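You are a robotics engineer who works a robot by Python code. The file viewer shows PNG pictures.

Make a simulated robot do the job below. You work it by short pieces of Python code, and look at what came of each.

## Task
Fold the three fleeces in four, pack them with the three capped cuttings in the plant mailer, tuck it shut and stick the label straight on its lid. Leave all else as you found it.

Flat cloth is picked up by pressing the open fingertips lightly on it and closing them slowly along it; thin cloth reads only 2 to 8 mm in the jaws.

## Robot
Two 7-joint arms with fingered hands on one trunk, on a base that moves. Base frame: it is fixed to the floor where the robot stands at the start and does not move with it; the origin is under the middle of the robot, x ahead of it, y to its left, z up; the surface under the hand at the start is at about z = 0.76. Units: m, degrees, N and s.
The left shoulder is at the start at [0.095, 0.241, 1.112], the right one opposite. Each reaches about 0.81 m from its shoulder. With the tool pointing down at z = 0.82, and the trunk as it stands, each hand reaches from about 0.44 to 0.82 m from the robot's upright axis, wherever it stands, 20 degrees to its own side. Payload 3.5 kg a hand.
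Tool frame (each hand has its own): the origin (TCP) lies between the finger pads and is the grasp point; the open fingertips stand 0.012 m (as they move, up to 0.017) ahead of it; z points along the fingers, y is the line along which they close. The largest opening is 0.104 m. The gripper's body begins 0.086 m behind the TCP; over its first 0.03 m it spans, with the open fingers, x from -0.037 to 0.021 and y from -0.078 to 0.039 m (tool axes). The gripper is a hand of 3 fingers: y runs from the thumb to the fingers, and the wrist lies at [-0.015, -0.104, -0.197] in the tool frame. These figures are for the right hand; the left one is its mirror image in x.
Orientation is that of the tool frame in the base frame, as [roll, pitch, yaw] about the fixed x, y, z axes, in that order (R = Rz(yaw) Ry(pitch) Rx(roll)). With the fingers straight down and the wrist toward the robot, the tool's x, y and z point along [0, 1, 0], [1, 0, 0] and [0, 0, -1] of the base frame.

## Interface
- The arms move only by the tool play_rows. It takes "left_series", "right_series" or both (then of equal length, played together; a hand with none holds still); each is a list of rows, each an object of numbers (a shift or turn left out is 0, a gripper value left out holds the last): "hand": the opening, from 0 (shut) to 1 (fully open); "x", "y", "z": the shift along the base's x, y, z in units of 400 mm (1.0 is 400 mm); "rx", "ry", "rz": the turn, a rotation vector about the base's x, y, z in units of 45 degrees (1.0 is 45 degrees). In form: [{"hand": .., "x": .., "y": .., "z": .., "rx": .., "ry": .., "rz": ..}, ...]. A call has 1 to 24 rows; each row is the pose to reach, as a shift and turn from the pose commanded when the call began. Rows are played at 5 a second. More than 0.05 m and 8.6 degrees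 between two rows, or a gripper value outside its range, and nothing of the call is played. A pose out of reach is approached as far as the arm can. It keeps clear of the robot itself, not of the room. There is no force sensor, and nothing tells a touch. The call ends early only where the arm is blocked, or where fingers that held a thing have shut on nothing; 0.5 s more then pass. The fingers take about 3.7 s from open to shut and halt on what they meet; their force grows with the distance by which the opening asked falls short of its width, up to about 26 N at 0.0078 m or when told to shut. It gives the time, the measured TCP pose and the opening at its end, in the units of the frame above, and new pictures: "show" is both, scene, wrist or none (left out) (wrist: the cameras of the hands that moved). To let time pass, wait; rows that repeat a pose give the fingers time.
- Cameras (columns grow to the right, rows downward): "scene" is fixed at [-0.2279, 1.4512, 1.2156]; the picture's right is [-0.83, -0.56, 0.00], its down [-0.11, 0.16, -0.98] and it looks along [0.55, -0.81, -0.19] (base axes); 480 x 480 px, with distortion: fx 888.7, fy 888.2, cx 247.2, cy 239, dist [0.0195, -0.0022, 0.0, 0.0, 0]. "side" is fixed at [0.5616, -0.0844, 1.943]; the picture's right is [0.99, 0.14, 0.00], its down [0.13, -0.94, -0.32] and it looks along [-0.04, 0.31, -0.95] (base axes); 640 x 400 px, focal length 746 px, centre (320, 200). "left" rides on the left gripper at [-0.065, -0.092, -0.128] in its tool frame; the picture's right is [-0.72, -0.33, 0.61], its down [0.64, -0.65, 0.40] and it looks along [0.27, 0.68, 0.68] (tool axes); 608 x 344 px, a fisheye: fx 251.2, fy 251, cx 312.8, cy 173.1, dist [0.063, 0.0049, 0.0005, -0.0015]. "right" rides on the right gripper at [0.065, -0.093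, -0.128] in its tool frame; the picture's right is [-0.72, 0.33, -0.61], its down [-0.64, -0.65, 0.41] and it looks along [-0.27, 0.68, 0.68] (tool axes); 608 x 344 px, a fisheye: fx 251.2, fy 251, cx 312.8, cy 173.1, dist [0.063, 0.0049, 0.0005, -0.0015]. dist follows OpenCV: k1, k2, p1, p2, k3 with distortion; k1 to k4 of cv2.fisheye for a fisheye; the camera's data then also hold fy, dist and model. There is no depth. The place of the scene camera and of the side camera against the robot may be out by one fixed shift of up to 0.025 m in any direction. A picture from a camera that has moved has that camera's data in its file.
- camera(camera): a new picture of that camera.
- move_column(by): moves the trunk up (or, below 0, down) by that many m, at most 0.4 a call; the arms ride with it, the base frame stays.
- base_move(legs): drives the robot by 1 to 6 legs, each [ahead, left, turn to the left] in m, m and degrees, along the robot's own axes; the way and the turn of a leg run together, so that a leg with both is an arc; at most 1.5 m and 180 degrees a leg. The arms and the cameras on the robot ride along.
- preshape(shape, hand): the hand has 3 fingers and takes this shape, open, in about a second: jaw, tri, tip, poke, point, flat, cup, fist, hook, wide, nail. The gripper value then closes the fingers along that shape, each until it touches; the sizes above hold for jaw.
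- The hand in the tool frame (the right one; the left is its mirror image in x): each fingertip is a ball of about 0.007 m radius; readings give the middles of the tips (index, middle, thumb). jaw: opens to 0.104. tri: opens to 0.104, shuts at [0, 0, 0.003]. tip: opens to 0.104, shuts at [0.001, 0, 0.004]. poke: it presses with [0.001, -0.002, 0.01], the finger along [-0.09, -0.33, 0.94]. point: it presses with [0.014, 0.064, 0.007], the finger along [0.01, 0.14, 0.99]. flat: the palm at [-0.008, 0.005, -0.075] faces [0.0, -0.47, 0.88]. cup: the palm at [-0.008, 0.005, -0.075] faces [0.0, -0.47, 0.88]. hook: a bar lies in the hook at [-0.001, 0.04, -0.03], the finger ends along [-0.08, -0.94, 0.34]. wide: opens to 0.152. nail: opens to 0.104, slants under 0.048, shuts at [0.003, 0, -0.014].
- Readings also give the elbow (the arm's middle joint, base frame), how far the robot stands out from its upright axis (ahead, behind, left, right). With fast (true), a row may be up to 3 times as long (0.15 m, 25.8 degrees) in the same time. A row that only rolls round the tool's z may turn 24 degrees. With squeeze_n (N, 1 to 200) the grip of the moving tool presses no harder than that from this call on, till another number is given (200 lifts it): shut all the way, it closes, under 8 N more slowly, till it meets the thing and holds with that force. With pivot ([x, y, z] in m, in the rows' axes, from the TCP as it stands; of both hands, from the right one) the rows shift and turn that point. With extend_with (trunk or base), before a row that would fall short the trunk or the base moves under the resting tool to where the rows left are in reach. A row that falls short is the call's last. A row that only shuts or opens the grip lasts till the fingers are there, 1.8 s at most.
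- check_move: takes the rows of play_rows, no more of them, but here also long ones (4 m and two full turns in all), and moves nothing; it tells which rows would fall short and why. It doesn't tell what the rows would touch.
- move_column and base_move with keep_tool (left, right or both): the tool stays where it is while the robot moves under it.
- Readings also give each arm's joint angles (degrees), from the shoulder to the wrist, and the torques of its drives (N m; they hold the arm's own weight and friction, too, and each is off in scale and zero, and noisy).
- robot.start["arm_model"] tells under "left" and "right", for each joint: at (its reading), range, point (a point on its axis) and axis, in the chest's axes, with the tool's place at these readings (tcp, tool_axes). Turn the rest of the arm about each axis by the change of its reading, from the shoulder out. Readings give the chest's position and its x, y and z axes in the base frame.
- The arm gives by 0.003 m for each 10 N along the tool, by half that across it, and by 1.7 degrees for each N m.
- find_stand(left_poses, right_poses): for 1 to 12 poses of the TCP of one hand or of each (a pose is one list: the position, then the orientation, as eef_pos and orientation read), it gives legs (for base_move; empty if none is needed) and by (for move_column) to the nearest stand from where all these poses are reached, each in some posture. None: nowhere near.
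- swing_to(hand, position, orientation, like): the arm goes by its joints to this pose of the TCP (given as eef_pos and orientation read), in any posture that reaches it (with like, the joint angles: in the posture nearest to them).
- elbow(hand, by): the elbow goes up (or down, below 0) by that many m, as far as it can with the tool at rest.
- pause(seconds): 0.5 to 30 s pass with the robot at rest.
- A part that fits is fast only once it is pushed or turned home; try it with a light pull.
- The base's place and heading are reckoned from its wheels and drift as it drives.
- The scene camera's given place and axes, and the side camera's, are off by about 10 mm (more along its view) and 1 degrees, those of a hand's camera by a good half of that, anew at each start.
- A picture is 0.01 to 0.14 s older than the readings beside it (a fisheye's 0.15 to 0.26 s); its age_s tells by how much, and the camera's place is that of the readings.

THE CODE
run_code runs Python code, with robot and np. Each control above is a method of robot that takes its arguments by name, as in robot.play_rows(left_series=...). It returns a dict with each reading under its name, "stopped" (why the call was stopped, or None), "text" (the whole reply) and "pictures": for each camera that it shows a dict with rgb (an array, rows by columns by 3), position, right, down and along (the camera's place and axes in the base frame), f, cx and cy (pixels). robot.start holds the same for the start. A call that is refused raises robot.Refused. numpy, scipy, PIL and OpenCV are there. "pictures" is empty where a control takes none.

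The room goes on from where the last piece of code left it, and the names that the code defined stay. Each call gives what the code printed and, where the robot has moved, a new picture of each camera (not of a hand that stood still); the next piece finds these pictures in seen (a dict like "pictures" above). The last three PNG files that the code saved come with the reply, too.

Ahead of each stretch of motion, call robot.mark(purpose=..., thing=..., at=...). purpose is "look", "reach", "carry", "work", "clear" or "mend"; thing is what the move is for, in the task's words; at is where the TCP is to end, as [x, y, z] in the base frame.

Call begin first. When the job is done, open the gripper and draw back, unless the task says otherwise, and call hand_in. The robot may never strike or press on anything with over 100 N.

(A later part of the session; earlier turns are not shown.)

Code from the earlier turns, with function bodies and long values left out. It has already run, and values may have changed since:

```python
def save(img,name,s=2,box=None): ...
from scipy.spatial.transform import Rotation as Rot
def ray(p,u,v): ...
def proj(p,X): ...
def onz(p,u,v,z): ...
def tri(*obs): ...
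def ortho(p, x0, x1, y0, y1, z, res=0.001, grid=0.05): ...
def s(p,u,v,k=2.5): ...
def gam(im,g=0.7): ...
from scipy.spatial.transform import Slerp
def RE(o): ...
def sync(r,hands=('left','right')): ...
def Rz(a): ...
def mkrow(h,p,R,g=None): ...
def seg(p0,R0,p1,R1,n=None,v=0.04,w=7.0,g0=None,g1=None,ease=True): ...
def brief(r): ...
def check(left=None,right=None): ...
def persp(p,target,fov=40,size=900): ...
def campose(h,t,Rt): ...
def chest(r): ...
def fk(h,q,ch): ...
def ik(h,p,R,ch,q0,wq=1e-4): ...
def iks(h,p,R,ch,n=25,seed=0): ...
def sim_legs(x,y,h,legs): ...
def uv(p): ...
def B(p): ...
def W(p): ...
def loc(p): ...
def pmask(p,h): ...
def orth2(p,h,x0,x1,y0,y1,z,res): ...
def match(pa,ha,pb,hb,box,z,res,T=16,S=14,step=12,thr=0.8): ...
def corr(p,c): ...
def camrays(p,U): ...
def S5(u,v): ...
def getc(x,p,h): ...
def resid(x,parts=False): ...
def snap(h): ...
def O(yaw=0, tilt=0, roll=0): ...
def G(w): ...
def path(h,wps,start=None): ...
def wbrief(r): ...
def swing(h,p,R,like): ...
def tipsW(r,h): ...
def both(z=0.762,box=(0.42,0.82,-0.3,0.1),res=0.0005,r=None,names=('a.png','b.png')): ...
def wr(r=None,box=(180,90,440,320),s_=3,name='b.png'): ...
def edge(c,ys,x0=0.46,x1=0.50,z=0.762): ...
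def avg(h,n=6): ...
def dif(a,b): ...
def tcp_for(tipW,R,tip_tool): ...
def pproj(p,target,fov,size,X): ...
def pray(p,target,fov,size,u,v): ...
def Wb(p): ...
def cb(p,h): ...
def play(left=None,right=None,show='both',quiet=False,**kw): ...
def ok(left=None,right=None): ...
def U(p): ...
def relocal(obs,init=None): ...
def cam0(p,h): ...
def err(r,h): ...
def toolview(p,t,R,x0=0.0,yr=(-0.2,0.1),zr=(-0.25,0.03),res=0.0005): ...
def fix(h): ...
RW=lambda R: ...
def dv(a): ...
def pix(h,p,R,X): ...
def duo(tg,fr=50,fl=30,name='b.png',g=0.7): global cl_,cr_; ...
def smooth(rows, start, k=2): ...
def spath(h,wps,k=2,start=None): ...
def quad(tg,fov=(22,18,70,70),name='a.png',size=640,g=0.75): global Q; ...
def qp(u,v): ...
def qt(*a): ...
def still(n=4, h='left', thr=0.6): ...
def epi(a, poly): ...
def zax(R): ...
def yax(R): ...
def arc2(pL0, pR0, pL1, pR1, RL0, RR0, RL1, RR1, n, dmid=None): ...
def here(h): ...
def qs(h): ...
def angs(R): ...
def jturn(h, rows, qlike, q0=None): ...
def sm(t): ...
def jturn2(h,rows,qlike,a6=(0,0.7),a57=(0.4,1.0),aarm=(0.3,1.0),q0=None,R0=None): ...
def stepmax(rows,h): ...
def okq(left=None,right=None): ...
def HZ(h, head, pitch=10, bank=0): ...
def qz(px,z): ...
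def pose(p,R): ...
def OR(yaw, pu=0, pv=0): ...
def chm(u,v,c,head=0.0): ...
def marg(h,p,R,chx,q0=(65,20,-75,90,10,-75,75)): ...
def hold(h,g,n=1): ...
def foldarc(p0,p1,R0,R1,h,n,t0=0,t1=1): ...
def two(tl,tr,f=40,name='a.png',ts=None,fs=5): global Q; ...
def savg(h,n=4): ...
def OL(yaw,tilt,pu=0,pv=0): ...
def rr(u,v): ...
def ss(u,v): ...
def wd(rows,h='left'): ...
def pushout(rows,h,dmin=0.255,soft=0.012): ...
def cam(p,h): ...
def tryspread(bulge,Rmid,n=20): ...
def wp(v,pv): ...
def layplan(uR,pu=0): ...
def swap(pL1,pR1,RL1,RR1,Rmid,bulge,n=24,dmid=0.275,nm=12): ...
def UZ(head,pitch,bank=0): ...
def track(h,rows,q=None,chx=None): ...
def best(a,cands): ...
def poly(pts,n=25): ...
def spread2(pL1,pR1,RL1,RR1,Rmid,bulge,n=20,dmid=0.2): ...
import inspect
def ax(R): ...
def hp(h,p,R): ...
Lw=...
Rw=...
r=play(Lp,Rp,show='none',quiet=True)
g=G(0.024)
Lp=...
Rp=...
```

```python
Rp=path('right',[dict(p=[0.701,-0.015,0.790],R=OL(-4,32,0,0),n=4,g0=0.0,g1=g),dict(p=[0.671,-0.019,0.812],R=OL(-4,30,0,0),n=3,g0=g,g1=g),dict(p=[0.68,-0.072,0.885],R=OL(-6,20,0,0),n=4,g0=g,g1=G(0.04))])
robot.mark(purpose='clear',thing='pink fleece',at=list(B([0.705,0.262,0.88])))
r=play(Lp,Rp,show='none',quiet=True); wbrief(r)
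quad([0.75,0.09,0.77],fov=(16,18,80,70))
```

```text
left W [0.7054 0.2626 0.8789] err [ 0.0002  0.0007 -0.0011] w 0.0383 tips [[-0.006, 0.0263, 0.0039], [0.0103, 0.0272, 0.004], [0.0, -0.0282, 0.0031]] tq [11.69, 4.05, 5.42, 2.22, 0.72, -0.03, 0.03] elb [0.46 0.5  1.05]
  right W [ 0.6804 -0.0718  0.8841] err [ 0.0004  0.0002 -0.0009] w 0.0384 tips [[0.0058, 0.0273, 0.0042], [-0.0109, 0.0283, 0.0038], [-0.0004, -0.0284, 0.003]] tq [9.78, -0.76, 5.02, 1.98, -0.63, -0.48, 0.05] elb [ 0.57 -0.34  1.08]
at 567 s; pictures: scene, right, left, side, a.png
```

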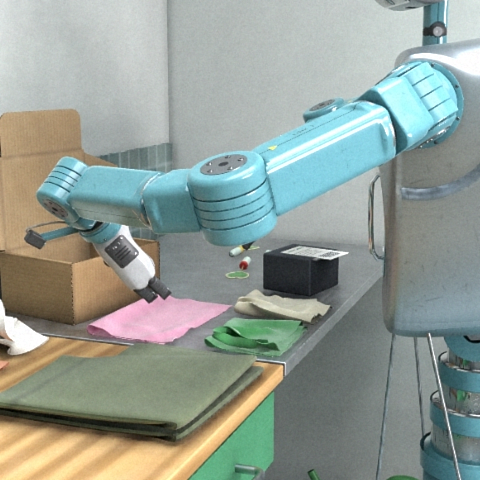

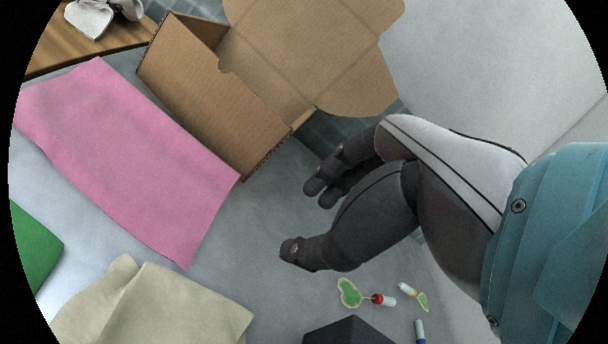

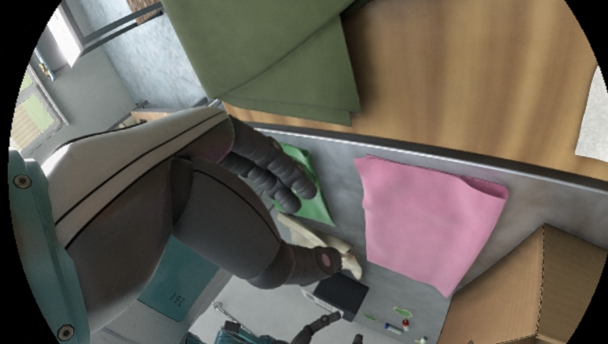

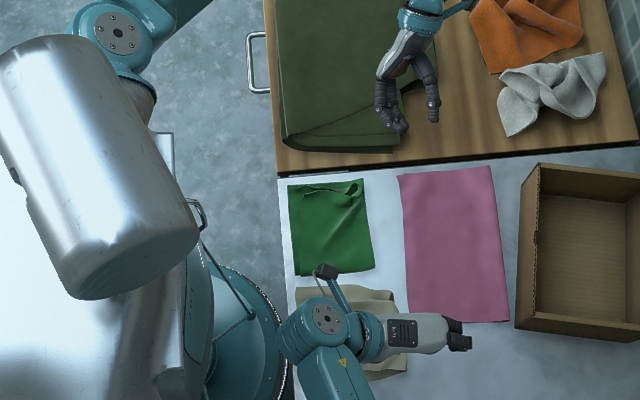

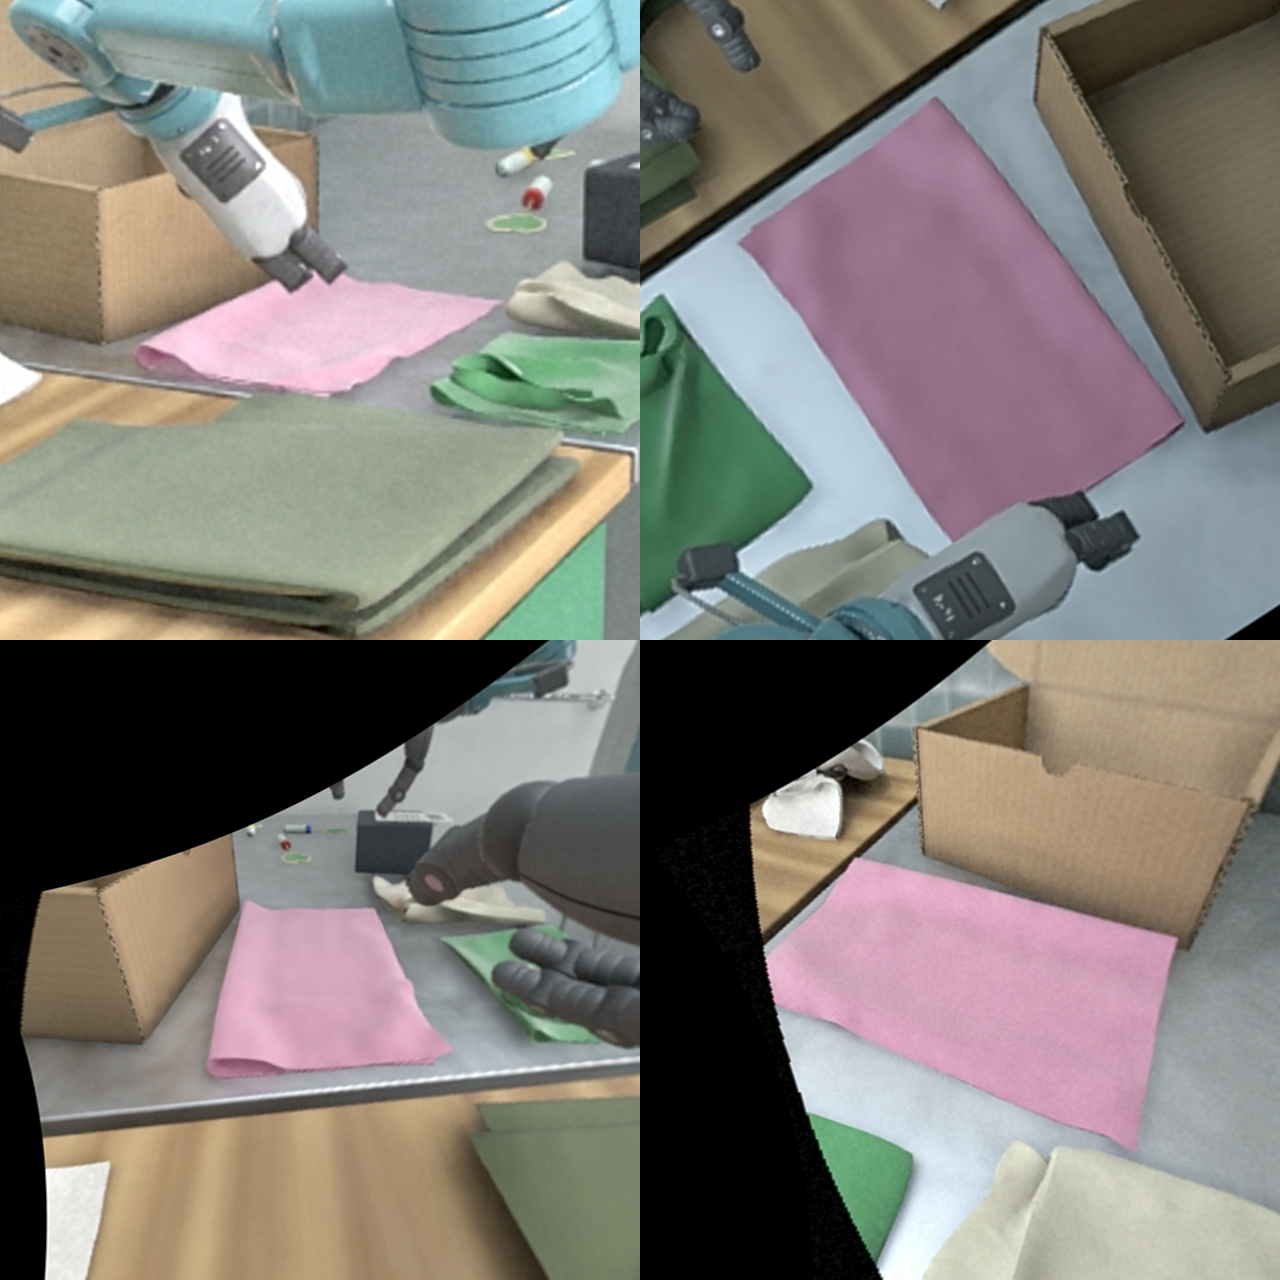

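```python
print('NL',qz((738,243),0.766),'FL',qz((936,97),0.772),'FR',qz((1185,425),0.772),'NR',qz((1137,1150),0.765),qt((1137,1150),(376,908)))
print('box FL top',qt((1044,29),(100,888),(918,728)),'FR top',qt((1229,378),(1248,800)),'FR bot',qz((1208,431),0.76),'FL bot',qz((1033,97),0.76))
print('notch',qt((1140,212),(1055,777)),qt((1127,184),(1042,756)))
c=snap('side') if False else None
print(seen.keys())
```

```text
NL [0.6732 0.2143 0.766 ] FL [0.8284 0.215  0.772 ] FR [ 0.8153 -0.0455  0.772 ] NR [ 0.6637 -0.0337  0.765 ] (array([ 0.6638, -0.0338,  0.7654]), [0.0003, 0.0003])
box FL top (array([0.8805, 0.1747, 0.871 ]), [0.0023, 0.0047, 0.003]) FR top (array([ 0.8275, -0.0514,  0.8693]), [0.0022, 0.0022]) FR bot [ 0.8269 -0.0552  0.76  ] FL bot [0.8804 0.1815 0.76  ]
notch (array([0.8543, 0.0588, 0.856 ]), [0.0032, 0.0032]) (array([0.8554, 0.0715, 0.8683]), [0.0012, 0.0012])
dict_keys(['scene', 'right', 'left', 'side'])
at 567 s; pictures: none, as the robot has not moved
```

```python
R0=UZ(-76,24,44); R1=O(-92,-0.5)
print(ax(R1).round(2),np.degrees((R0.inv()*R1).magnitude()))
Rm=Slerp([0,1],Rot.concatenate([R0,R1]))
g55=G(0.055)
Lp=spath('left',[dict(p=[0.73,0.17,0.875],R=Rm(0.55),n=6,g0=G(0.04),g1=g55),dict(p=[0.745,0.095,0.825],R=Rm(0.95),n=5),dict(p=[0.745,0.0876,0.795],R=R1,n=3)])
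print(okq(Lp,None),stepmax(Lp,'left'),np.round(wd(Lp,'left'),3))
for t in track('left',Lp)[::3]+[track('left',Lp)[-1]]: print(np.round(t[0]),round(t[1],4),t[2].round(2))
print([ (j['range']) for j in robot.start['arm_model']['left']['joints']] if 'joints' in robot.start['arm_model']['left'] else robot.start['arm_model']['left'].keys())
print([x[2] for x in Lp])
```

```text
[[ 1.   -0.03 -0.  ]
 [-0.03 -1.   -0.01]
 [ 0.    0.01 -1.  ]] 128.89625171821697
(True, '') (11.8, np.float64(0.018)) [0.466 0.459 0.452 0.447 0.445 0.445 0.448 0.454 0.462 0.472 0.481 0.488
 0.493 0.497]
[ 65.  54. -59.  85. -64.  87.  -9.] 0.0 [0.47 0.5  1.05]
[ 68.  50. -63.  91. -66.  76.  35.] 0.0 [0.48 0.48 1.05]
[ 73.  43. -69.  91. -73.  68.  76.] 0.0 [0.51 0.45 1.05]
[ 76.  33. -75.  83. -80.  63. 110.] 0.0 [0.54 0.41 1.05]
[ 75.  27. -78.  76. -82.  61. 124.] 0.0 [0.56 0.38 1.04]
[ 75.  26. -78.  74. -83.  60. 125.] 0.0 [0.56 0.37 1.03]
dict_keys(['at', 'range', 'point', 'axis', 'slides', 'tcp', 'tool_axes'])
[0.41023166023166024, 0.4343629343629344, 0.4584942084942085, 0.48262548262548266, 0.5067567567567568, 0.5308880308880309, None, None, None, None, None, None, None, None]
at 567 s; pictures: scene, side
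```

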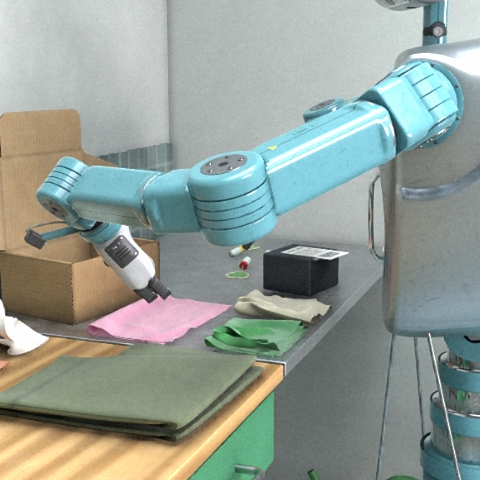

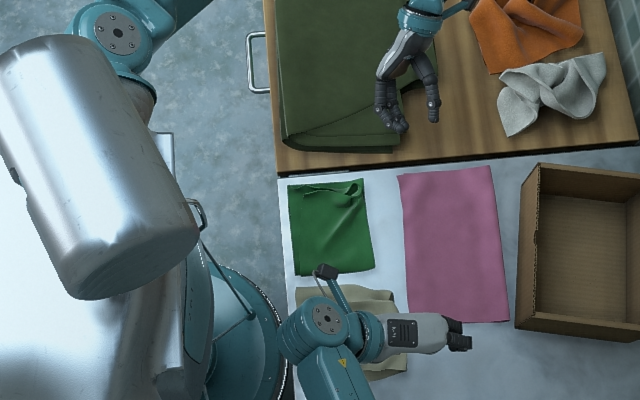

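```python
print(robot.start['arm_model']['left']['range'])
Lp=spath('left',[dict(p=[0.725,0.185,0.875],R=Rm(0.47),n=8,g0=G(0.04),g1=g55),dict(p=[0.745,0.098,0.828],R=Rm(0.94),n=8),dict(p=[0.745,0.0876,0.795],R=R1,n=3)])
print(okq(Lp,None),stepmax(Lp,'left'))
for x in Lp[::2]: print(np.round(W(x[0]),3),hp('left',W(x[0]),x[1]))
```

```text
[[-66.0, 170.0], [-23.0, 147.0], [-147.0, 147.0], [2.0, 144.0], [-164.0, 164.0], [-115.0, 115.0], [-172.0, 172.0]]
(True, '') (7.6, np.float64(0.013))
[0.707 0.252 0.879] {'cam': [0.779, 0.393, 0.945], 'wr': [0.73, 0.409, 1.037], 'pipI': [0.668, 0.29, 0.85], 'pipM': [0.646, 0.266, 0.881], 'th': [0.737, 0.285, 0.926]}
[0.712 0.233 0.878] {'cam': [0.763, 0.383, 0.941], 'wr': [0.727, 0.386, 1.04], 'pipI': [0.662, 0.262, 0.858], 'pipM': [0.65, 0.233, 0.89], 'th': [0.742, 0.27, 0.922]}
[0.717 0.214 0.877] {'cam': [0.746, 0.369, 0.941], 'wr': [0.725, 0.361, 1.045], 'pipI': [0.66, 0.232, 0.866], 'pipM': [0.659, 0.201, 0.898], 'th': [0.745, 0.254, 0.918]}
[0.722 0.195 0.875] {'cam': [0.728, 0.35, 0.944], 'wr': [0.725, 0.335, 1.049], 'pipI': [0.661, 0.201, 0.874], 'pipM': [0.672, 0.169, 0.903], 'th': [0.747, 0.239, 0.914]}
[0.727 0.174 0.869] {'cam': [0.711, 0.325, 0.946], 'wr': [0.728, 0.306, 1.049], 'pipI': [0.667, 0.167, 0.877], 'pipM': [0.688, 0.137, 0.902], 'th': [0.748, 0.221, 0.907]}
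[0.732 0.152 0.857] {'cam': [0.697, 0.294, 0.945], 'wr': [0.734, 0.276, 1.043], 'pipI': [0.676, 0.132, 0.873], 'pipM': [0.707, 0.107, 0.894], 'th': [0.749, 0.202, 0.895]}
[0.737 0.131 0.846] {'cam': [0.688, 0.259, 0.946], 'wr': [0.743, 0.246, 1.037], 'pipI': [0.69, 0.099, 0.868], 'pipM': [0.728, 0.08, 0.882], 'th': [0.749, 0.181, 0.883]}
[0.742 0.109 0.834] {'cam': [0.684, 0.222, 0.948], 'wr': [0.753, 0.217, 1.029], 'pipI': [0.706, 0.068, 0.861], 'pipM': [0.749, 0.057, 0.868], 'th': [0.749, 0.16, 0.872]}
[0.745 0.095 0.817] {'cam': [0.684, 0.195, 0.94], 'wr': [0.76, 0.199, 1.014], 'pipI': [0.718, 0.048, 0.846], 'pipM': [0.762, 0.043, 0.848], 'th': [0.748, 0.145, 0.856]}
[0.745 0.088 0.795] {'cam': [0.683, 0.181, 0.924], 'wr': [0.764, 0.189, 0.993], 'pipI': [0.723, 0.038, 0.825], 'pipM': [0.768, 0.036, 0.825], 'th': [0.747, 0.137, 0.835]}
at 567 s; pictures: scene, side
```

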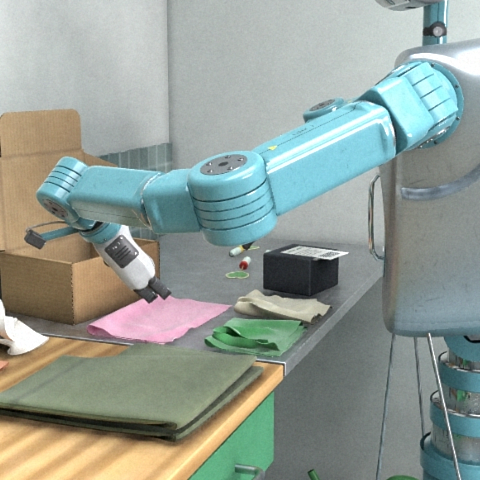

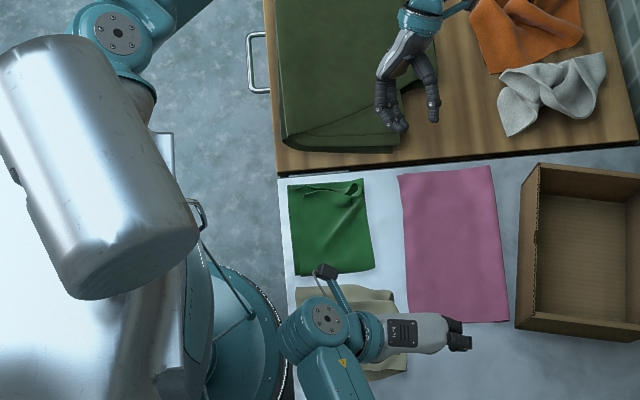

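```python
Lp=spath('left',[dict(p=[0.725,0.185,0.875],R=Rm(0.47),n=8,g0=G(0.04),g1=g55),dict(p=[0.745,0.098,0.828],R=Rm(0.94),n=8),dict(p=[0.745,0.0876,0.790],R=R1,n=3),dict(p=[0.745,0.0876,0.7725],R=R1,n=4)])
robot.mark(purpose='reach',thing='pink fleece',at=list(B([0.745,0.0876,0.7725])))
r=play(Lp,None,show='none',quiet=True); wbrief(r); print(tipsW(r,'left'))
quad([0.745,0.09,0.77],fov=(14,16,70,60))
```

```text
left W [0.7457 0.0869 0.7733] err [ 0.0008 -0.0005  0.0008] w 0.0543 tips [[-0.0054, 0.0334, 0.0036], [0.0109, 0.035, 0.0044], [0.0, -0.0346, 0.0033]] tq [12.88, 0.5, 4.21, 1.37, 0.16, -0.09, -0.01] elb [0.55 0.37 1.02]
  right W [ 0.6804 -0.0718  0.8841] err [ 0.0004  0.0002 -0.0009] w 0.0384 tips [[0.0058, 0.0273, 0.0042], [-0.0109, 0.0283, 0.0038], [-0.0004, -0.0284, 0.003]] tq [9.89, 0.3, 5.17, 1.91, -0.65, -0.22, 0.04] elb [ 0.57 -0.34  1.08]
[[0.7391 0.0538 0.7695]
 [0.7553 0.0516 0.7687]
 [0.747  0.1215 0.7702]]
at 572 s; pictures: scene, left, side, a.png
```

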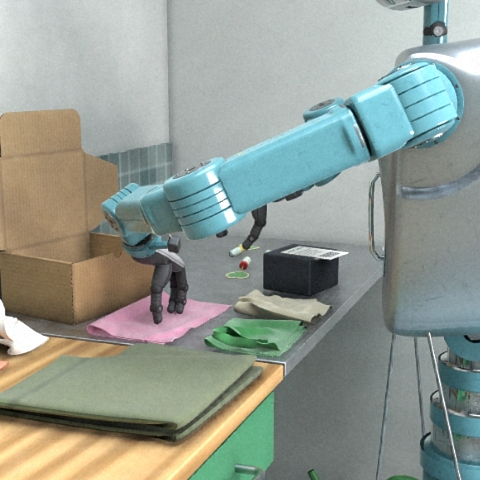

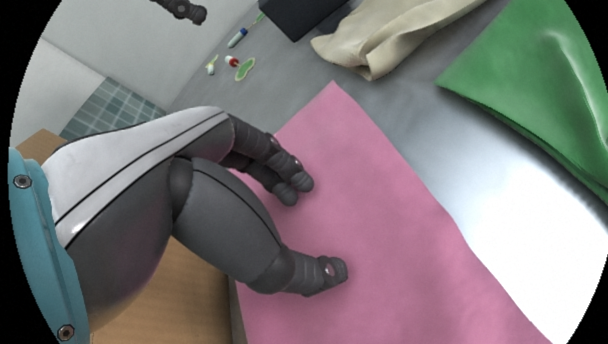

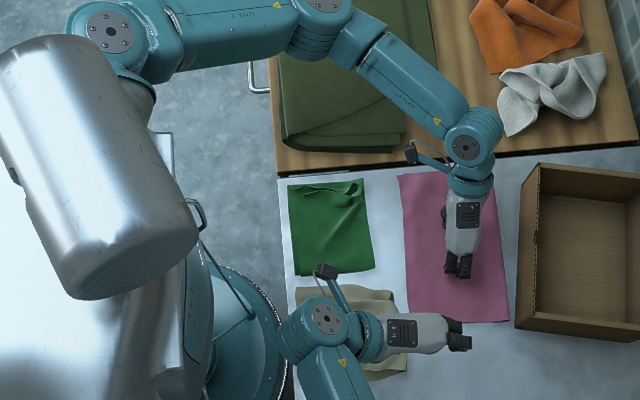

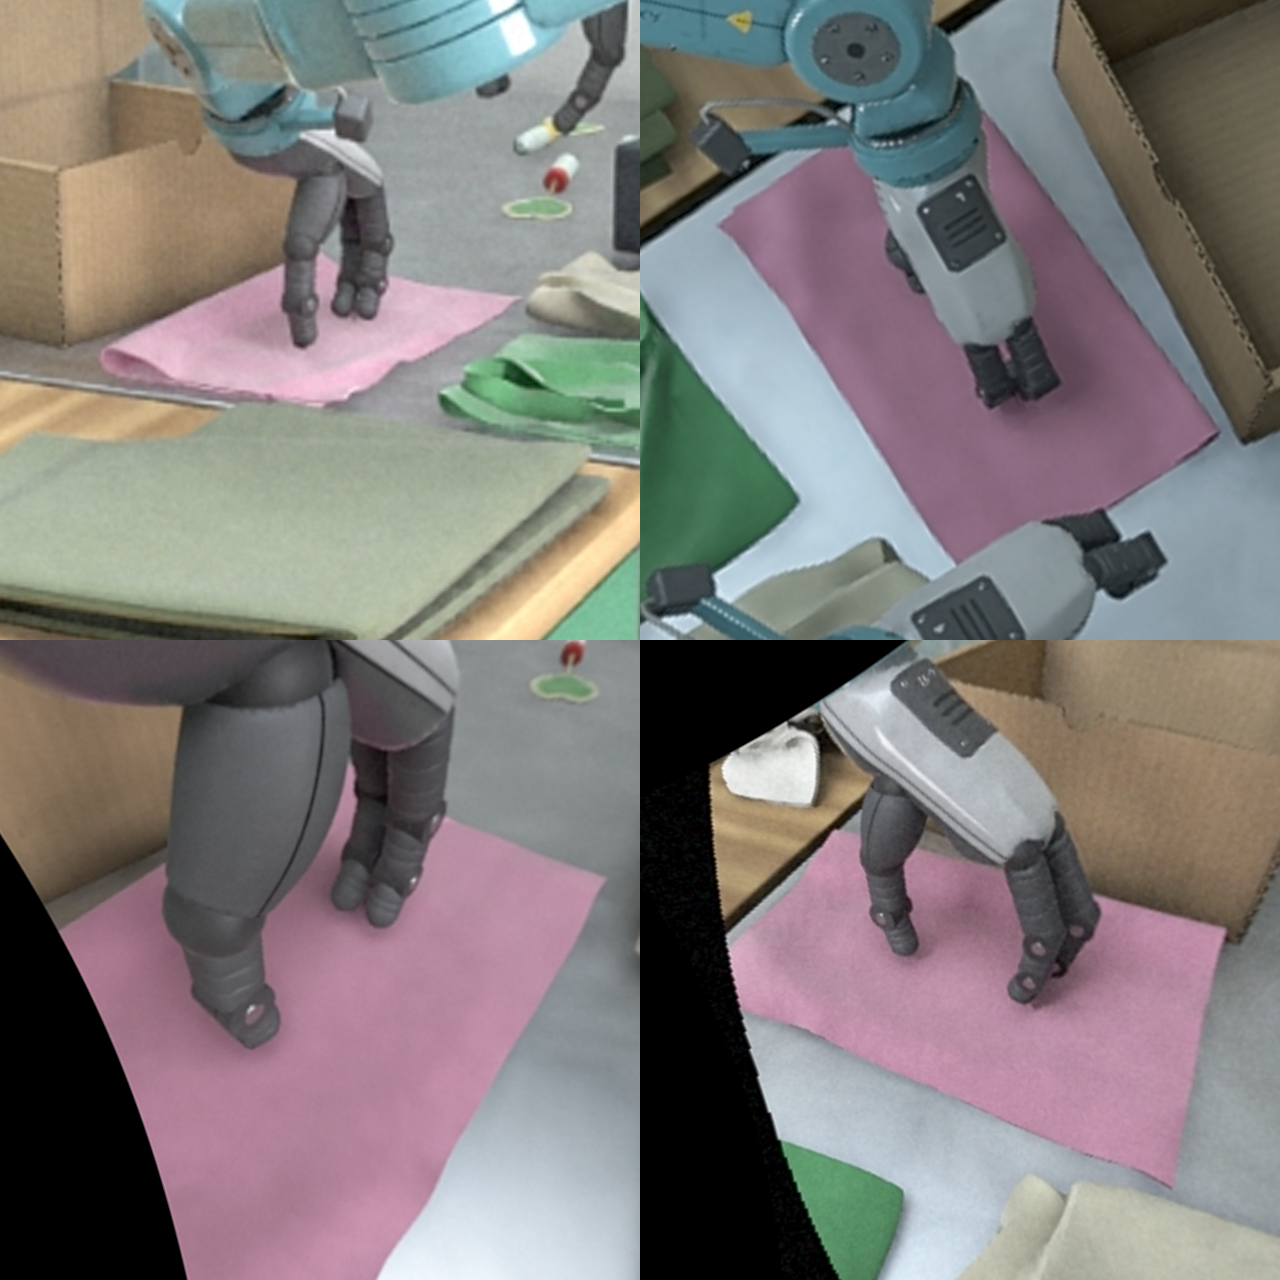

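```python
p0=[0.745,0.0876,0.7725]
Lp=path('left',[dict(p=p0,R=R1,n=10,g0=g55,g1=G(0.018)),dict(p=[0.745,0.0876,0.773],R=R1,n=3,g0=0.0,g1=0.0)])
print([round(x[2],2) for x in Lp])
robot.mark(purpose='work',thing='pink fleece',at=list(B(p0)))
r=play(Lp,None,show='none',quiet=True,squeeze_n=15); wbrief(r); print(tipsW(r,'left'))
quad([0.745,0.09,0.77],fov=(14,16,70,60))
```

```text
[0.51, 0.48, 0.44, 0.4, 0.35, 0.31, 0.27, 0.23, 0.2, 0.17, 0.0, 0.0, 0.0]
  left W [0.7455 0.0874 0.7726] err [ 0.0005 -0.0001 -0.0004] w 0.008 tips [[-0.0044, 0.0084, 0.0035], [0.0111, 0.0088, 0.0032], [-0.0007, -0.0046, 0.0009]] tq [14.5, 0.59, 4.48, 1.91, 0.19, -0.07, 0.02] elb [0.55 0.37 1.02]
  right W [ 0.6801 -0.0719  0.8843] err [ 0.0001  0.0001 -0.0007] w 0.0384 tips [[0.0058, 0.0273, 0.0042], [-0.0109, 0.0283, 0.0038], [-0.0004, -0.0284, 0.003]] tq [10.32, -0.34, 5.32, 1.99, -0.55, -0.32, 0.04] elb [ 0.57 -0.34  1.08]
[[0.7408 0.0792 0.769 ]
 [0.7563 0.0782 0.7693]
 [0.745  0.092  0.7717]]
at 576 s; pictures: scene, left, side, a.png
```

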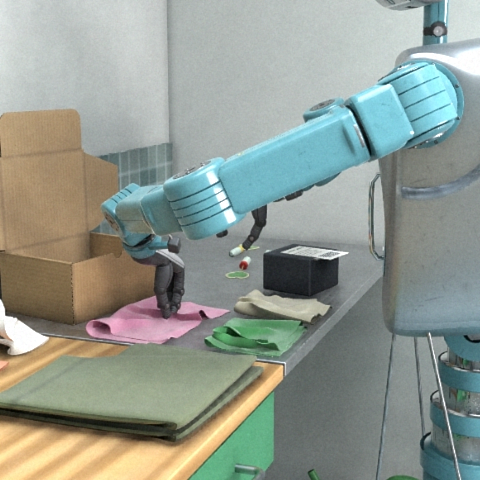

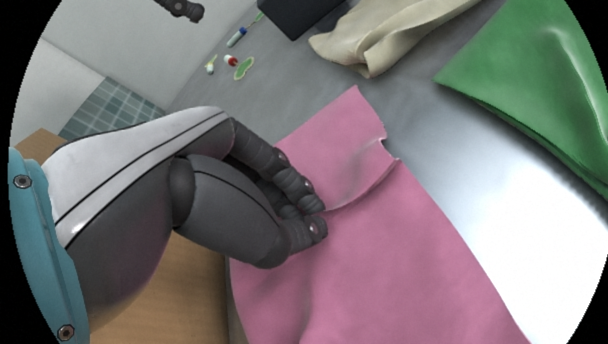

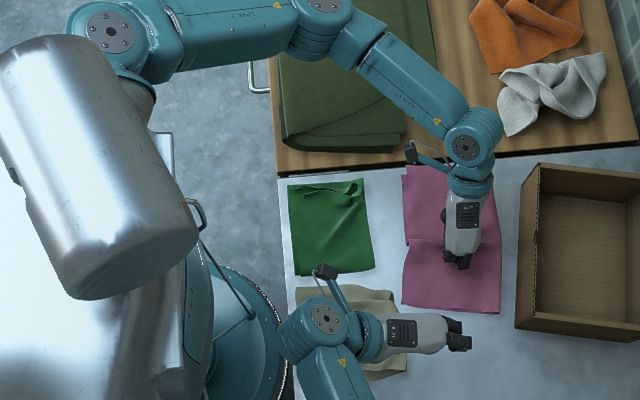

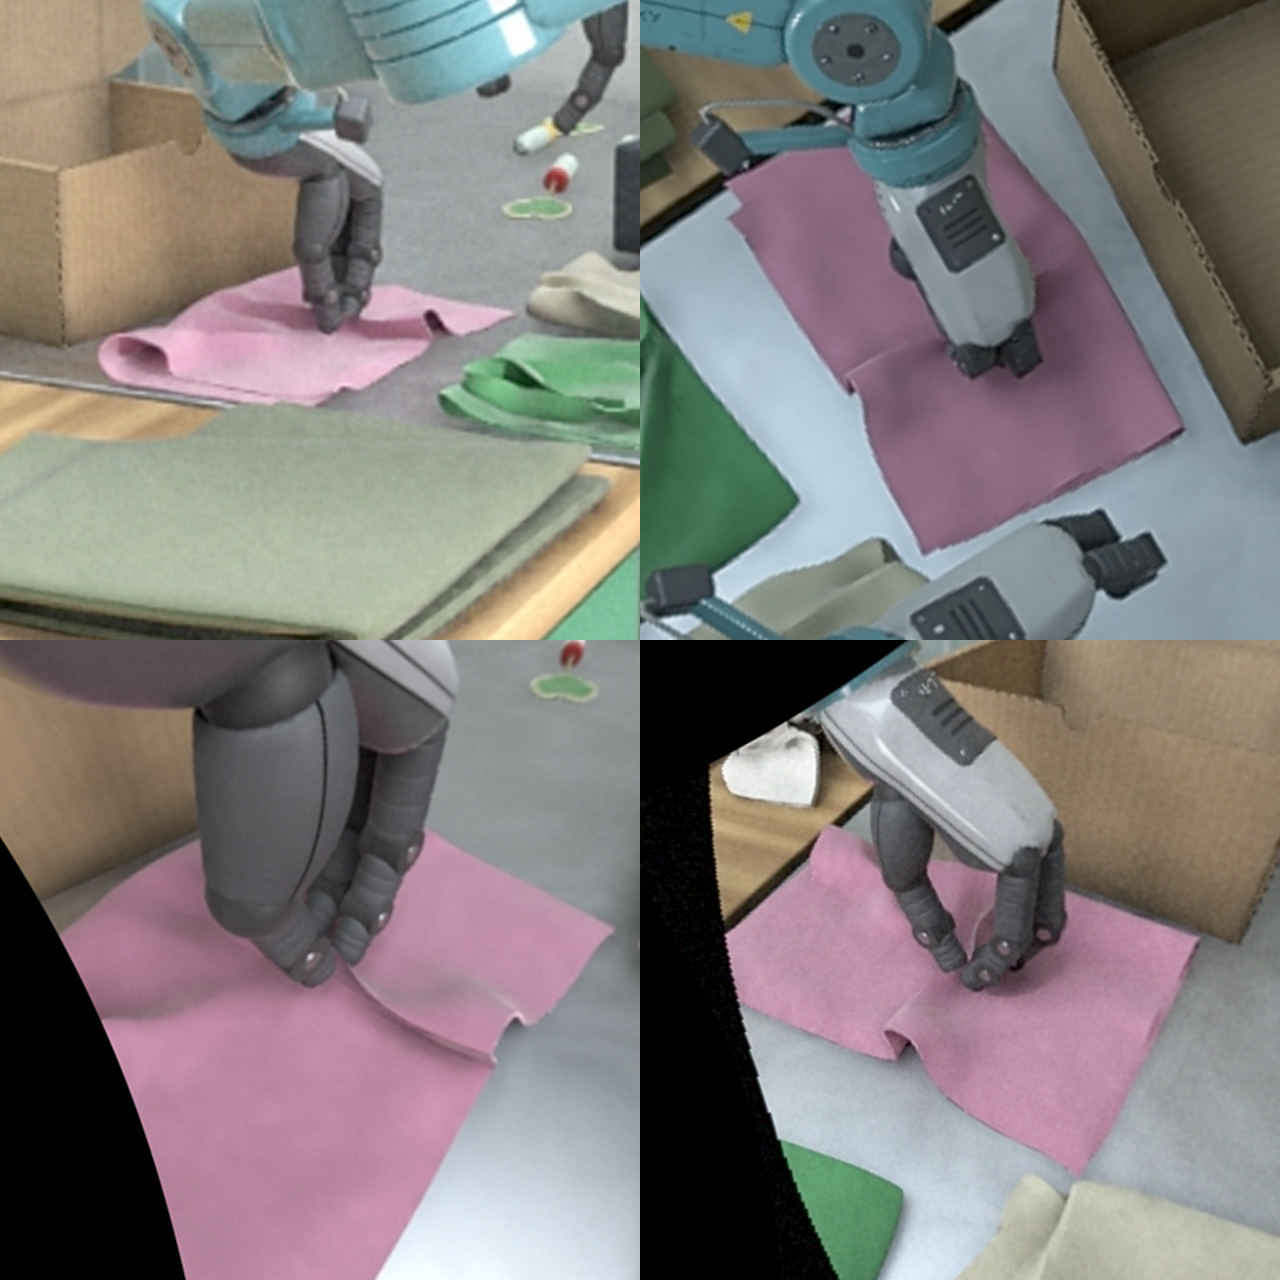

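```python
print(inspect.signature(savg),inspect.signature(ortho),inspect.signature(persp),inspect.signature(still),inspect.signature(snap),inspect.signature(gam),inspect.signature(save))
cs=savg('side',4); cc=savg('scene',4)
from PIL import Image
a=persp(cs,[0.72,0.17,0.77],8,640); b=persp(cc,[0.73,0.19,0.77],8,640)
print(type(a))
```

```text
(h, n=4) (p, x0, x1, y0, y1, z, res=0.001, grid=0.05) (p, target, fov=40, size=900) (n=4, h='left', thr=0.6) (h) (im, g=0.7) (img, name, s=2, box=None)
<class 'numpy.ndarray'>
at 576 s; pictures: none, as the robot has not moved
```

```python
c3=persp(cc,[0.69,0.09,0.77],5,640); cr=savg('right',3); c4=persp(cr,[0.70,0.12,0.77],35,640)
im=np.vstack([np.hstack([a,b]),np.hstack([c3,c4])])
Image.fromarray(gam(im,0.85).astype(np.uint8)).save('a.png')
```

```text
at 576 s; pictures: a.png
```

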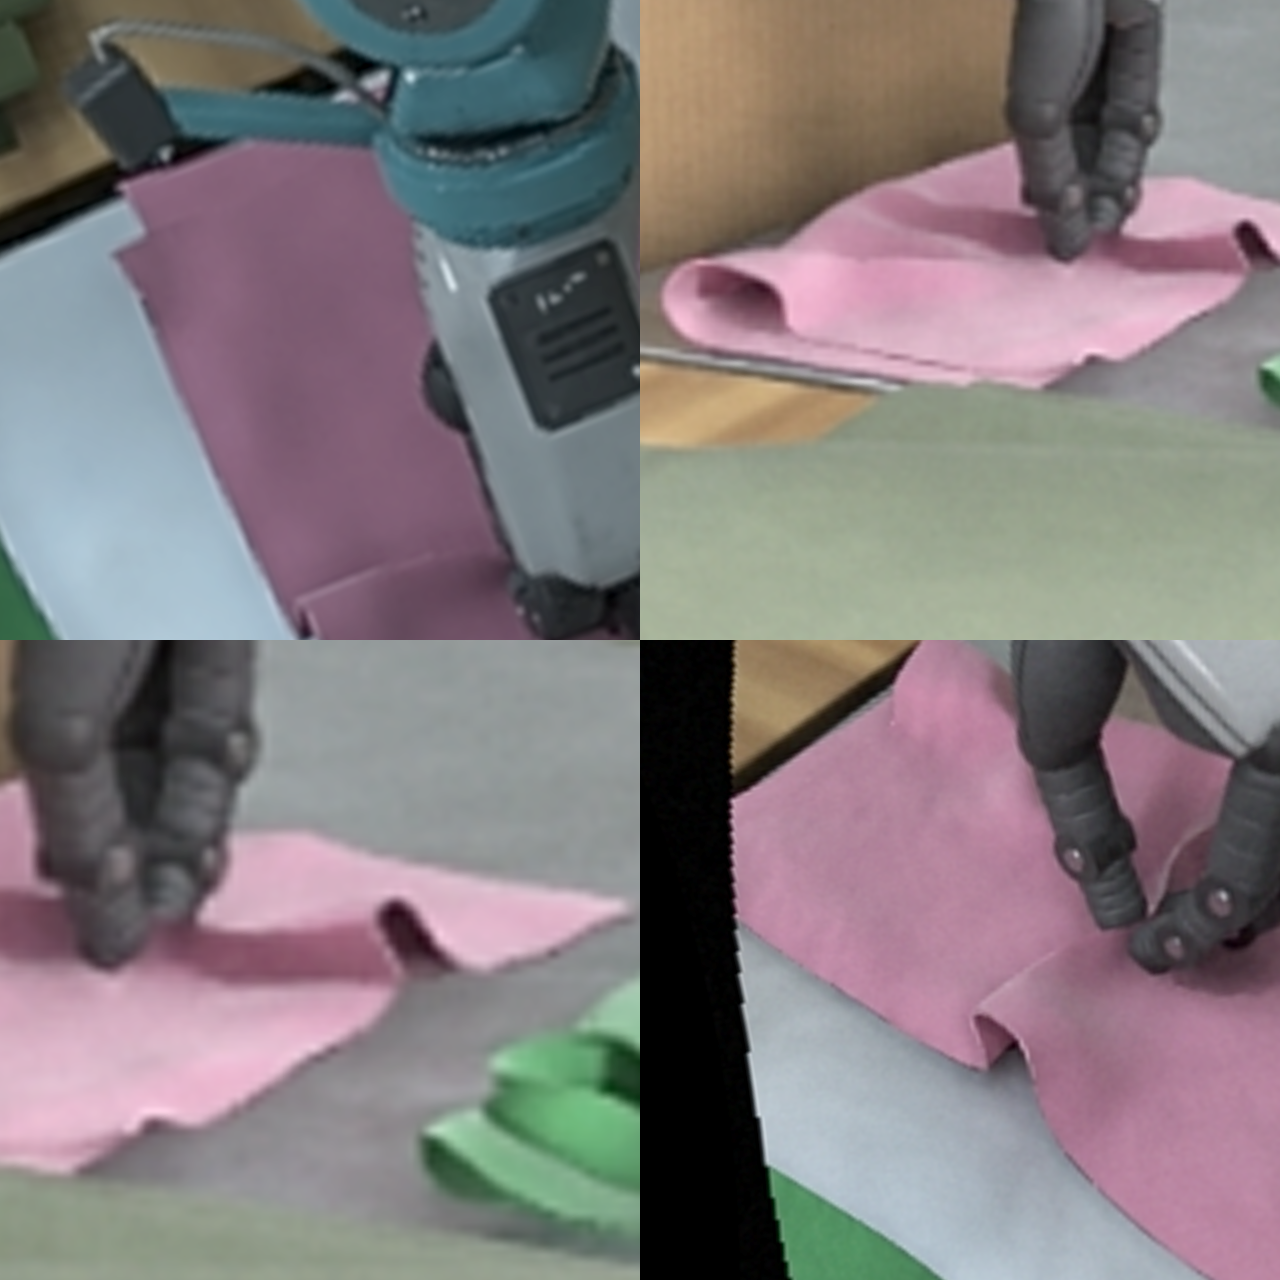

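```python
R2=O(-92,0.3)
Lp=path('left',[dict(p=[0.745,0.0876,0.7725],R=R1,n=8,g0=G(0.008),g1=G(0.058)),dict(p=[0.745,0.0876,0.7725],R=R1,n=1)])
robot.mark(purpose='mend',thing='pink fleece',at=list(B(p0)))
r=play(Lp,None,show='none',quiet=True); wbrief(r); print(tipsW(r,'left'))
quad([0.745,0.09,0.77],fov=(14,16,70,60))
```

```text
left W [0.7456 0.0873 0.7728] err [ 0.0006 -0.0002  0.0003] w 0.0515 tips [[-0.0062, 0.0337, 0.0038], [0.0109, 0.037, 0.003], [-0.0008, -0.0271, 0.0026]] tq [13.71, 0.15, 4.19, 1.58, 0.08, 0.01, 0.02] elb [0.55 0.37 1.02]
  right W [ 0.6801 -0.072   0.8843] err [ 0.0001  0.     -0.0007] w 0.0384 tips [[0.0058, 0.0273, 0.0042], [-0.0109, 0.0283, 0.0038], [-0.0004, -0.0284, 0.003]] tq [9.97, -0.27, 5.02, 1.85, -0.57, -0.27, 0.07] elb [ 0.57 -0.34  1.08]
[[0.7382 0.0538 0.7688]
 [0.7551 0.0499 0.7696]
 [0.7458 0.1144 0.7703]]
at 580 s; pictures: scene, left, side, a.png
```

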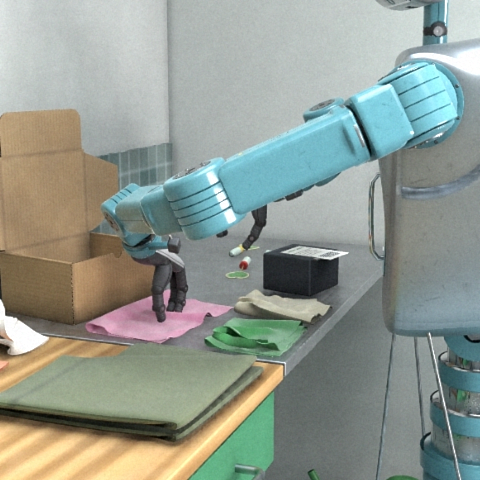

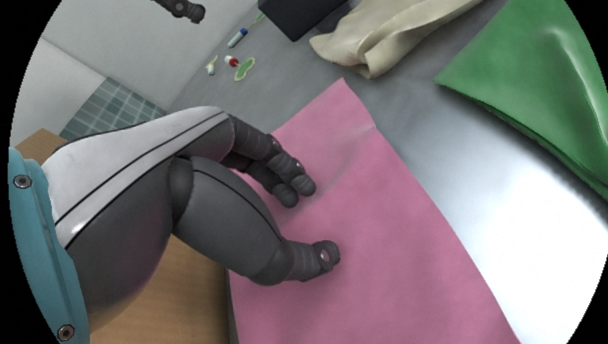

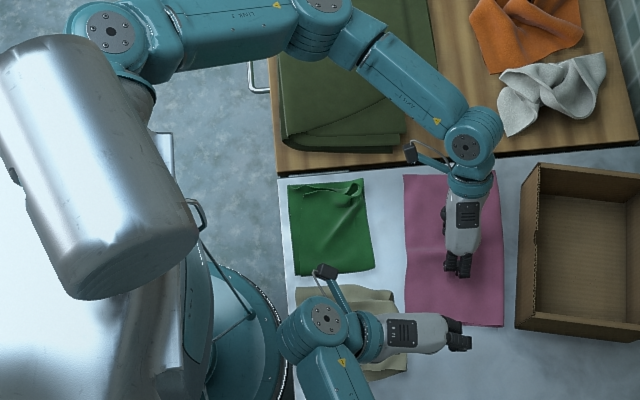

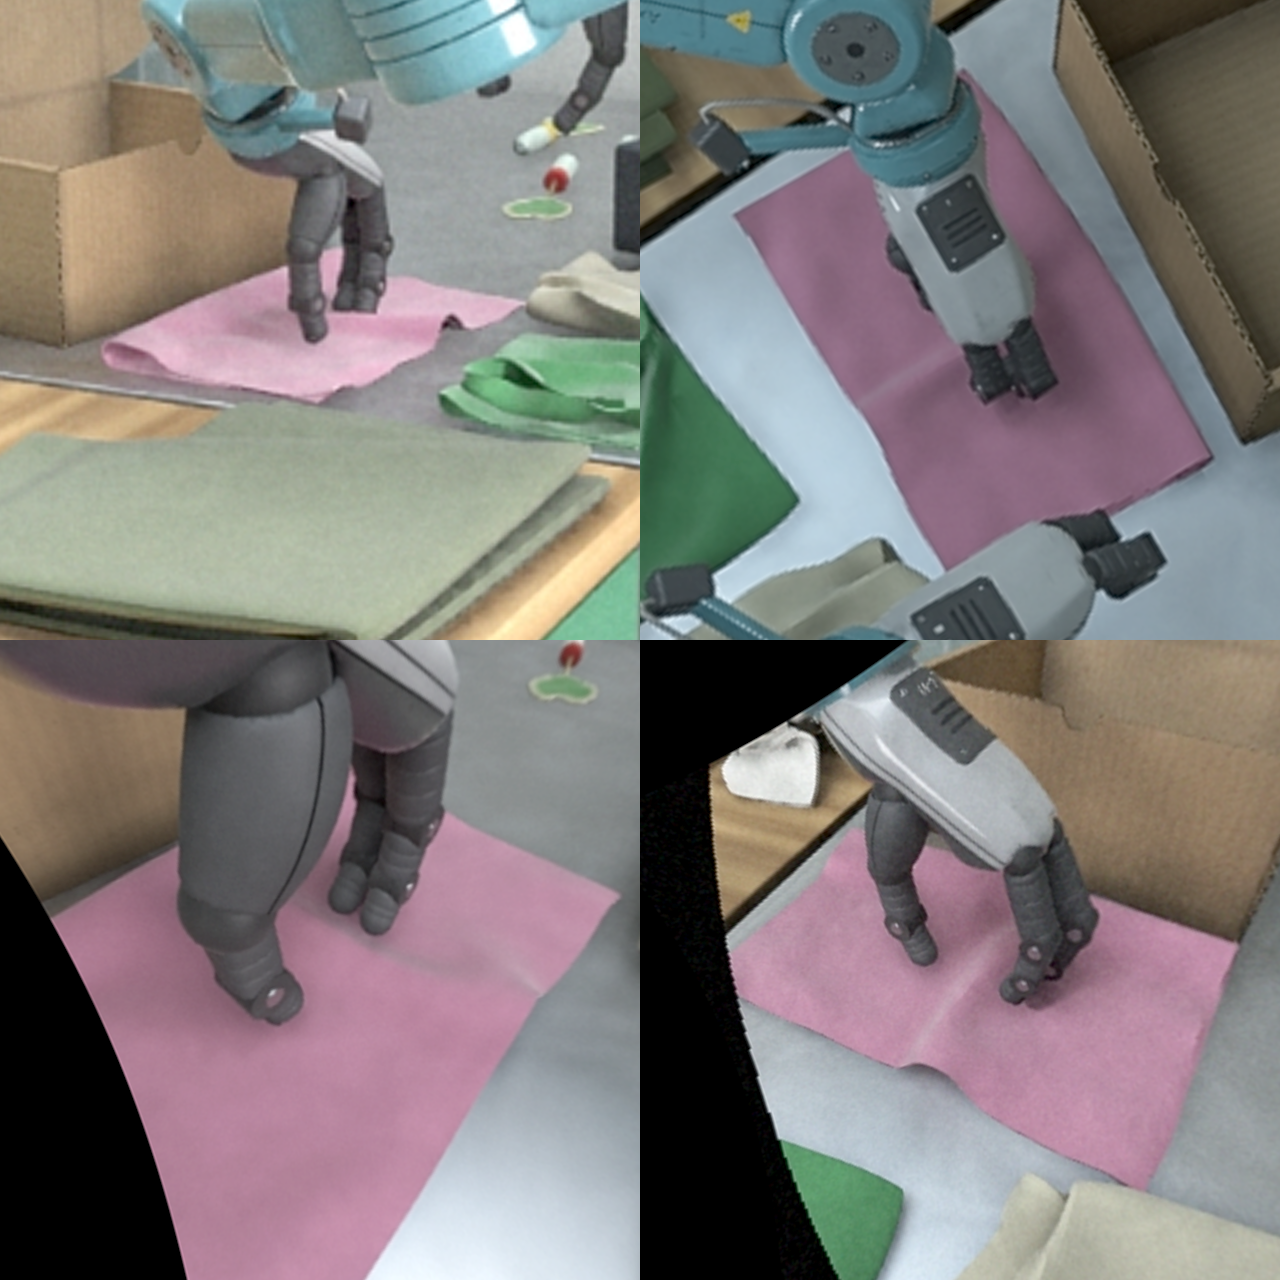

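```python
NL=qz((733,214),0.764);FL_=qz((965,72),0.772);FR_=qz((1213,457),0.772);NR=qz((1148,1188),0.764)
print(NL,FL_,FR_,NR,qz((620,893),0.764))
mn=(NL+NR)/2; mf=(FL_+FR_)/2; print(mn,mf)
RL=O(-92,-0.5); RR=O(88,-0.5)
def mid(u): return mn[1]+(mf[1]-mn[1])*(u-mn[0])/(mf[0]-mn[0])
pl=[0.790,mid(0.79),0.7725]; pr=[0.708,mid(0.708),0.772]
R0r=OL(-6,20,0,0); Sr=Slerp([0,1],Rot.concatenate([R0r,RR]))
Rp=spath('right',[dict(p=[0.695,0.01,0.865],R=Sr(0.55),n=7,g0=G(0.04),g1=g55),dict(p=[pr[0],pr[1]-0.008,0.815],R=Sr(0.97),n=6),dict(p=[pr[0],pr[1],0.788],R=RR,n=3),dict(p=pr,R=RR,n=4)])
Lp=spath('left',[dict(p=[0.747,0.086,0.790],R=RL,n=4,g0=G(0.058),g1=g55),dict(p=[pl[0],pl[1],0.797],R=RL,n=6),dict(p=[pl[0],pl[1],0.788],R=RL,n=6),dict(p=pl,R=RL,n=4)])
print(len(Lp),len(Rp),okq(Lp,Rp),stepmax(Rp,'right'),np.round(wd(Lp,'left')[-1],3),np.round(wd(Rp,'right')[-1],3))
print(track('right',Rp)[-1])
for x,y in list(zip(Lp,Rp))[::3]: print(np.round(W(x[0]),3),np.round(W(y[0]),3),hp('right',W(y[0]),y[1])['cam'],hp('left',W(x[0]),x[1])['cam'])
```

```text
[0.6838 0.2156 0.764 ] [0.8349 0.2032 0.772 ] [ 0.805  -0.0523  0.772 ] [ 0.6587 -0.0237  0.764 ] [ 0.6592 -0.0197  0.764 ]
[0.6713 0.096  0.764 ] [0.82   0.0755 0.772 ]
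20 20 (True, '') (7.5, np.float64(0.015)) 0.548 0.5
(array([ 108.7289,   -6.4634, -147.    ,   73.4132,   12.5248,   18.6775,
         90.3326]), np.float64(1.420354621732727e-07), array([ 0.5985, -0.1653,  1.1707]), array([ 0.7196, -0.0123,  0.9701]))
[0.745 0.087 0.777] [ 0.682 -0.06   0.882] [0.552, 0.004, 0.972] [0.684, 0.18, 0.906]
[0.749 0.086 0.789] [ 0.689 -0.025  0.874] [0.55, -0.007, 0.971] [0.688, 0.179, 0.918]
[0.768 0.083 0.794] [0.695 0.01  0.863] [0.565, -0.017, 0.97] [0.707, 0.176, 0.922]
[0.787 0.08  0.796] [0.701 0.046 0.84 ] [0.595, -0.015, 0.958] [0.726, 0.173, 0.925]
[0.79  0.08  0.792] [0.707 0.079 0.815] [0.63, -0.005, 0.941] [0.728, 0.173, 0.921]
[0.79  0.08  0.787] [0.708 0.09  0.79 ] [0.639, 0.002, 0.919] [0.728, 0.173, 0.916]
[0.79  0.08  0.776] [0.708 0.091 0.776] [0.64, 0.002, 0.905] [0.728, 0.173, 0.905]
at 580 s; pictures: scene, side
```

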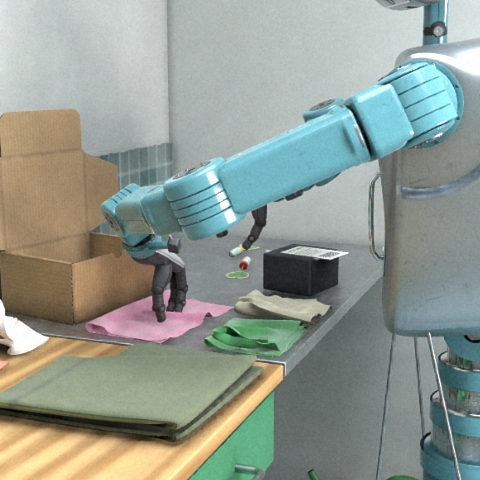

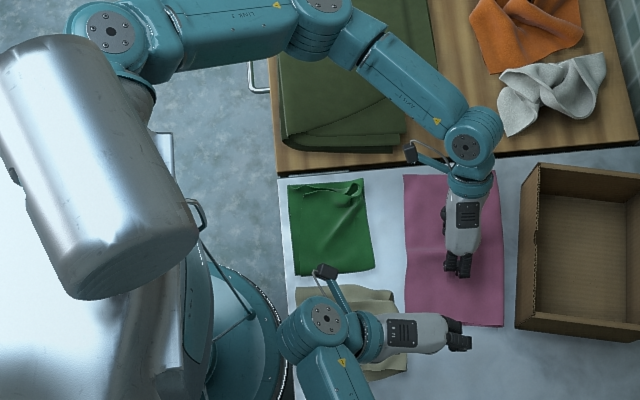

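```python
RL=O(-96.5,-0.5); RR=O(83.5,-0.5)
pl=[0.788,mid(0.788),0.7725]; pr=[0.706,mid(0.706),0.772]
Sr=Slerp([0,1],Rot.concatenate([R0r,RR]))
g60=G(0.058)
Rp=spath('right',[dict(p=[0.693,0.01,0.865],R=Sr(0.55),n=7,g0=G(0.04),g1=g60),dict(p=[pr[0]-0.002,pr[1]-0.008,0.815],R=Sr(0.97),n=6),dict(p=[pr[0],pr[1],0.788],R=RR,n=3),dict(p=pr,R=RR,n=4)])
Lp=spath('left',[dict(p=[0.747,0.086,0.790],R=O(-93,-0.5),n=3,g0=g60,g1=g60),dict(p=[pl[0],pl[1],0.797],R=RL,n=6),dict(p=[pl[0],pl[1],0.788],R=RL,n=7),dict(p=pl,R=RL,n=4)])
print(okq(Lp,Rp))
robot.mark(purpose='reach',thing='pink fleece',at=list(B(pr)))
r=play(Lp,Rp,show='none',quiet=True); wbrief(r); print(tipsW(r,'left'),tipsW(r,'right'),qs('right'))
quad([0.745,0.085,0.77],fov=(14,16,70,70))
```

```text
(True, '')
  left W [0.7888 0.0796 0.7728] err [ 0.0008 -0.      0.0003] w 0.0593 tips [[-0.0059, 0.0363, 0.0043], [0.0113, 0.0357, 0.0046], [-0.0007, -0.0373, 0.0029]] tq [14.86, -0.29, 3.34, 2.2, 0.31, -0.04, 0.06] elb [0.57 0.31 1.03]
  right W [0.7068 0.0919 0.7735] err [0.0007 0.0009 0.0015] w 0.0578 tips [[0.0059, 0.0349, 0.0043], [-0.0107, 0.0367, 0.0044], [-0.0003, -0.0371, 0.0032]] tq [11.94, -0.44, 4.69, 0.42, 0.13, 0.14, 0.02] elb [ 0.6  -0.23  1.1 ]
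[[0.7787 0.0443 0.7685]
 [0.7959 0.0429 0.7681]
 [0.7923 0.1168 0.77  ]] [[0.7051 0.1272 0.7691]
 [0.7218 0.127  0.7691]
 [0.7028 0.055  0.7704]] [  94.     8.5 -117.    77.1  107.2  -26.3  -25.8]
at 584 s; pictures: scene, right, left, side, a.png
```

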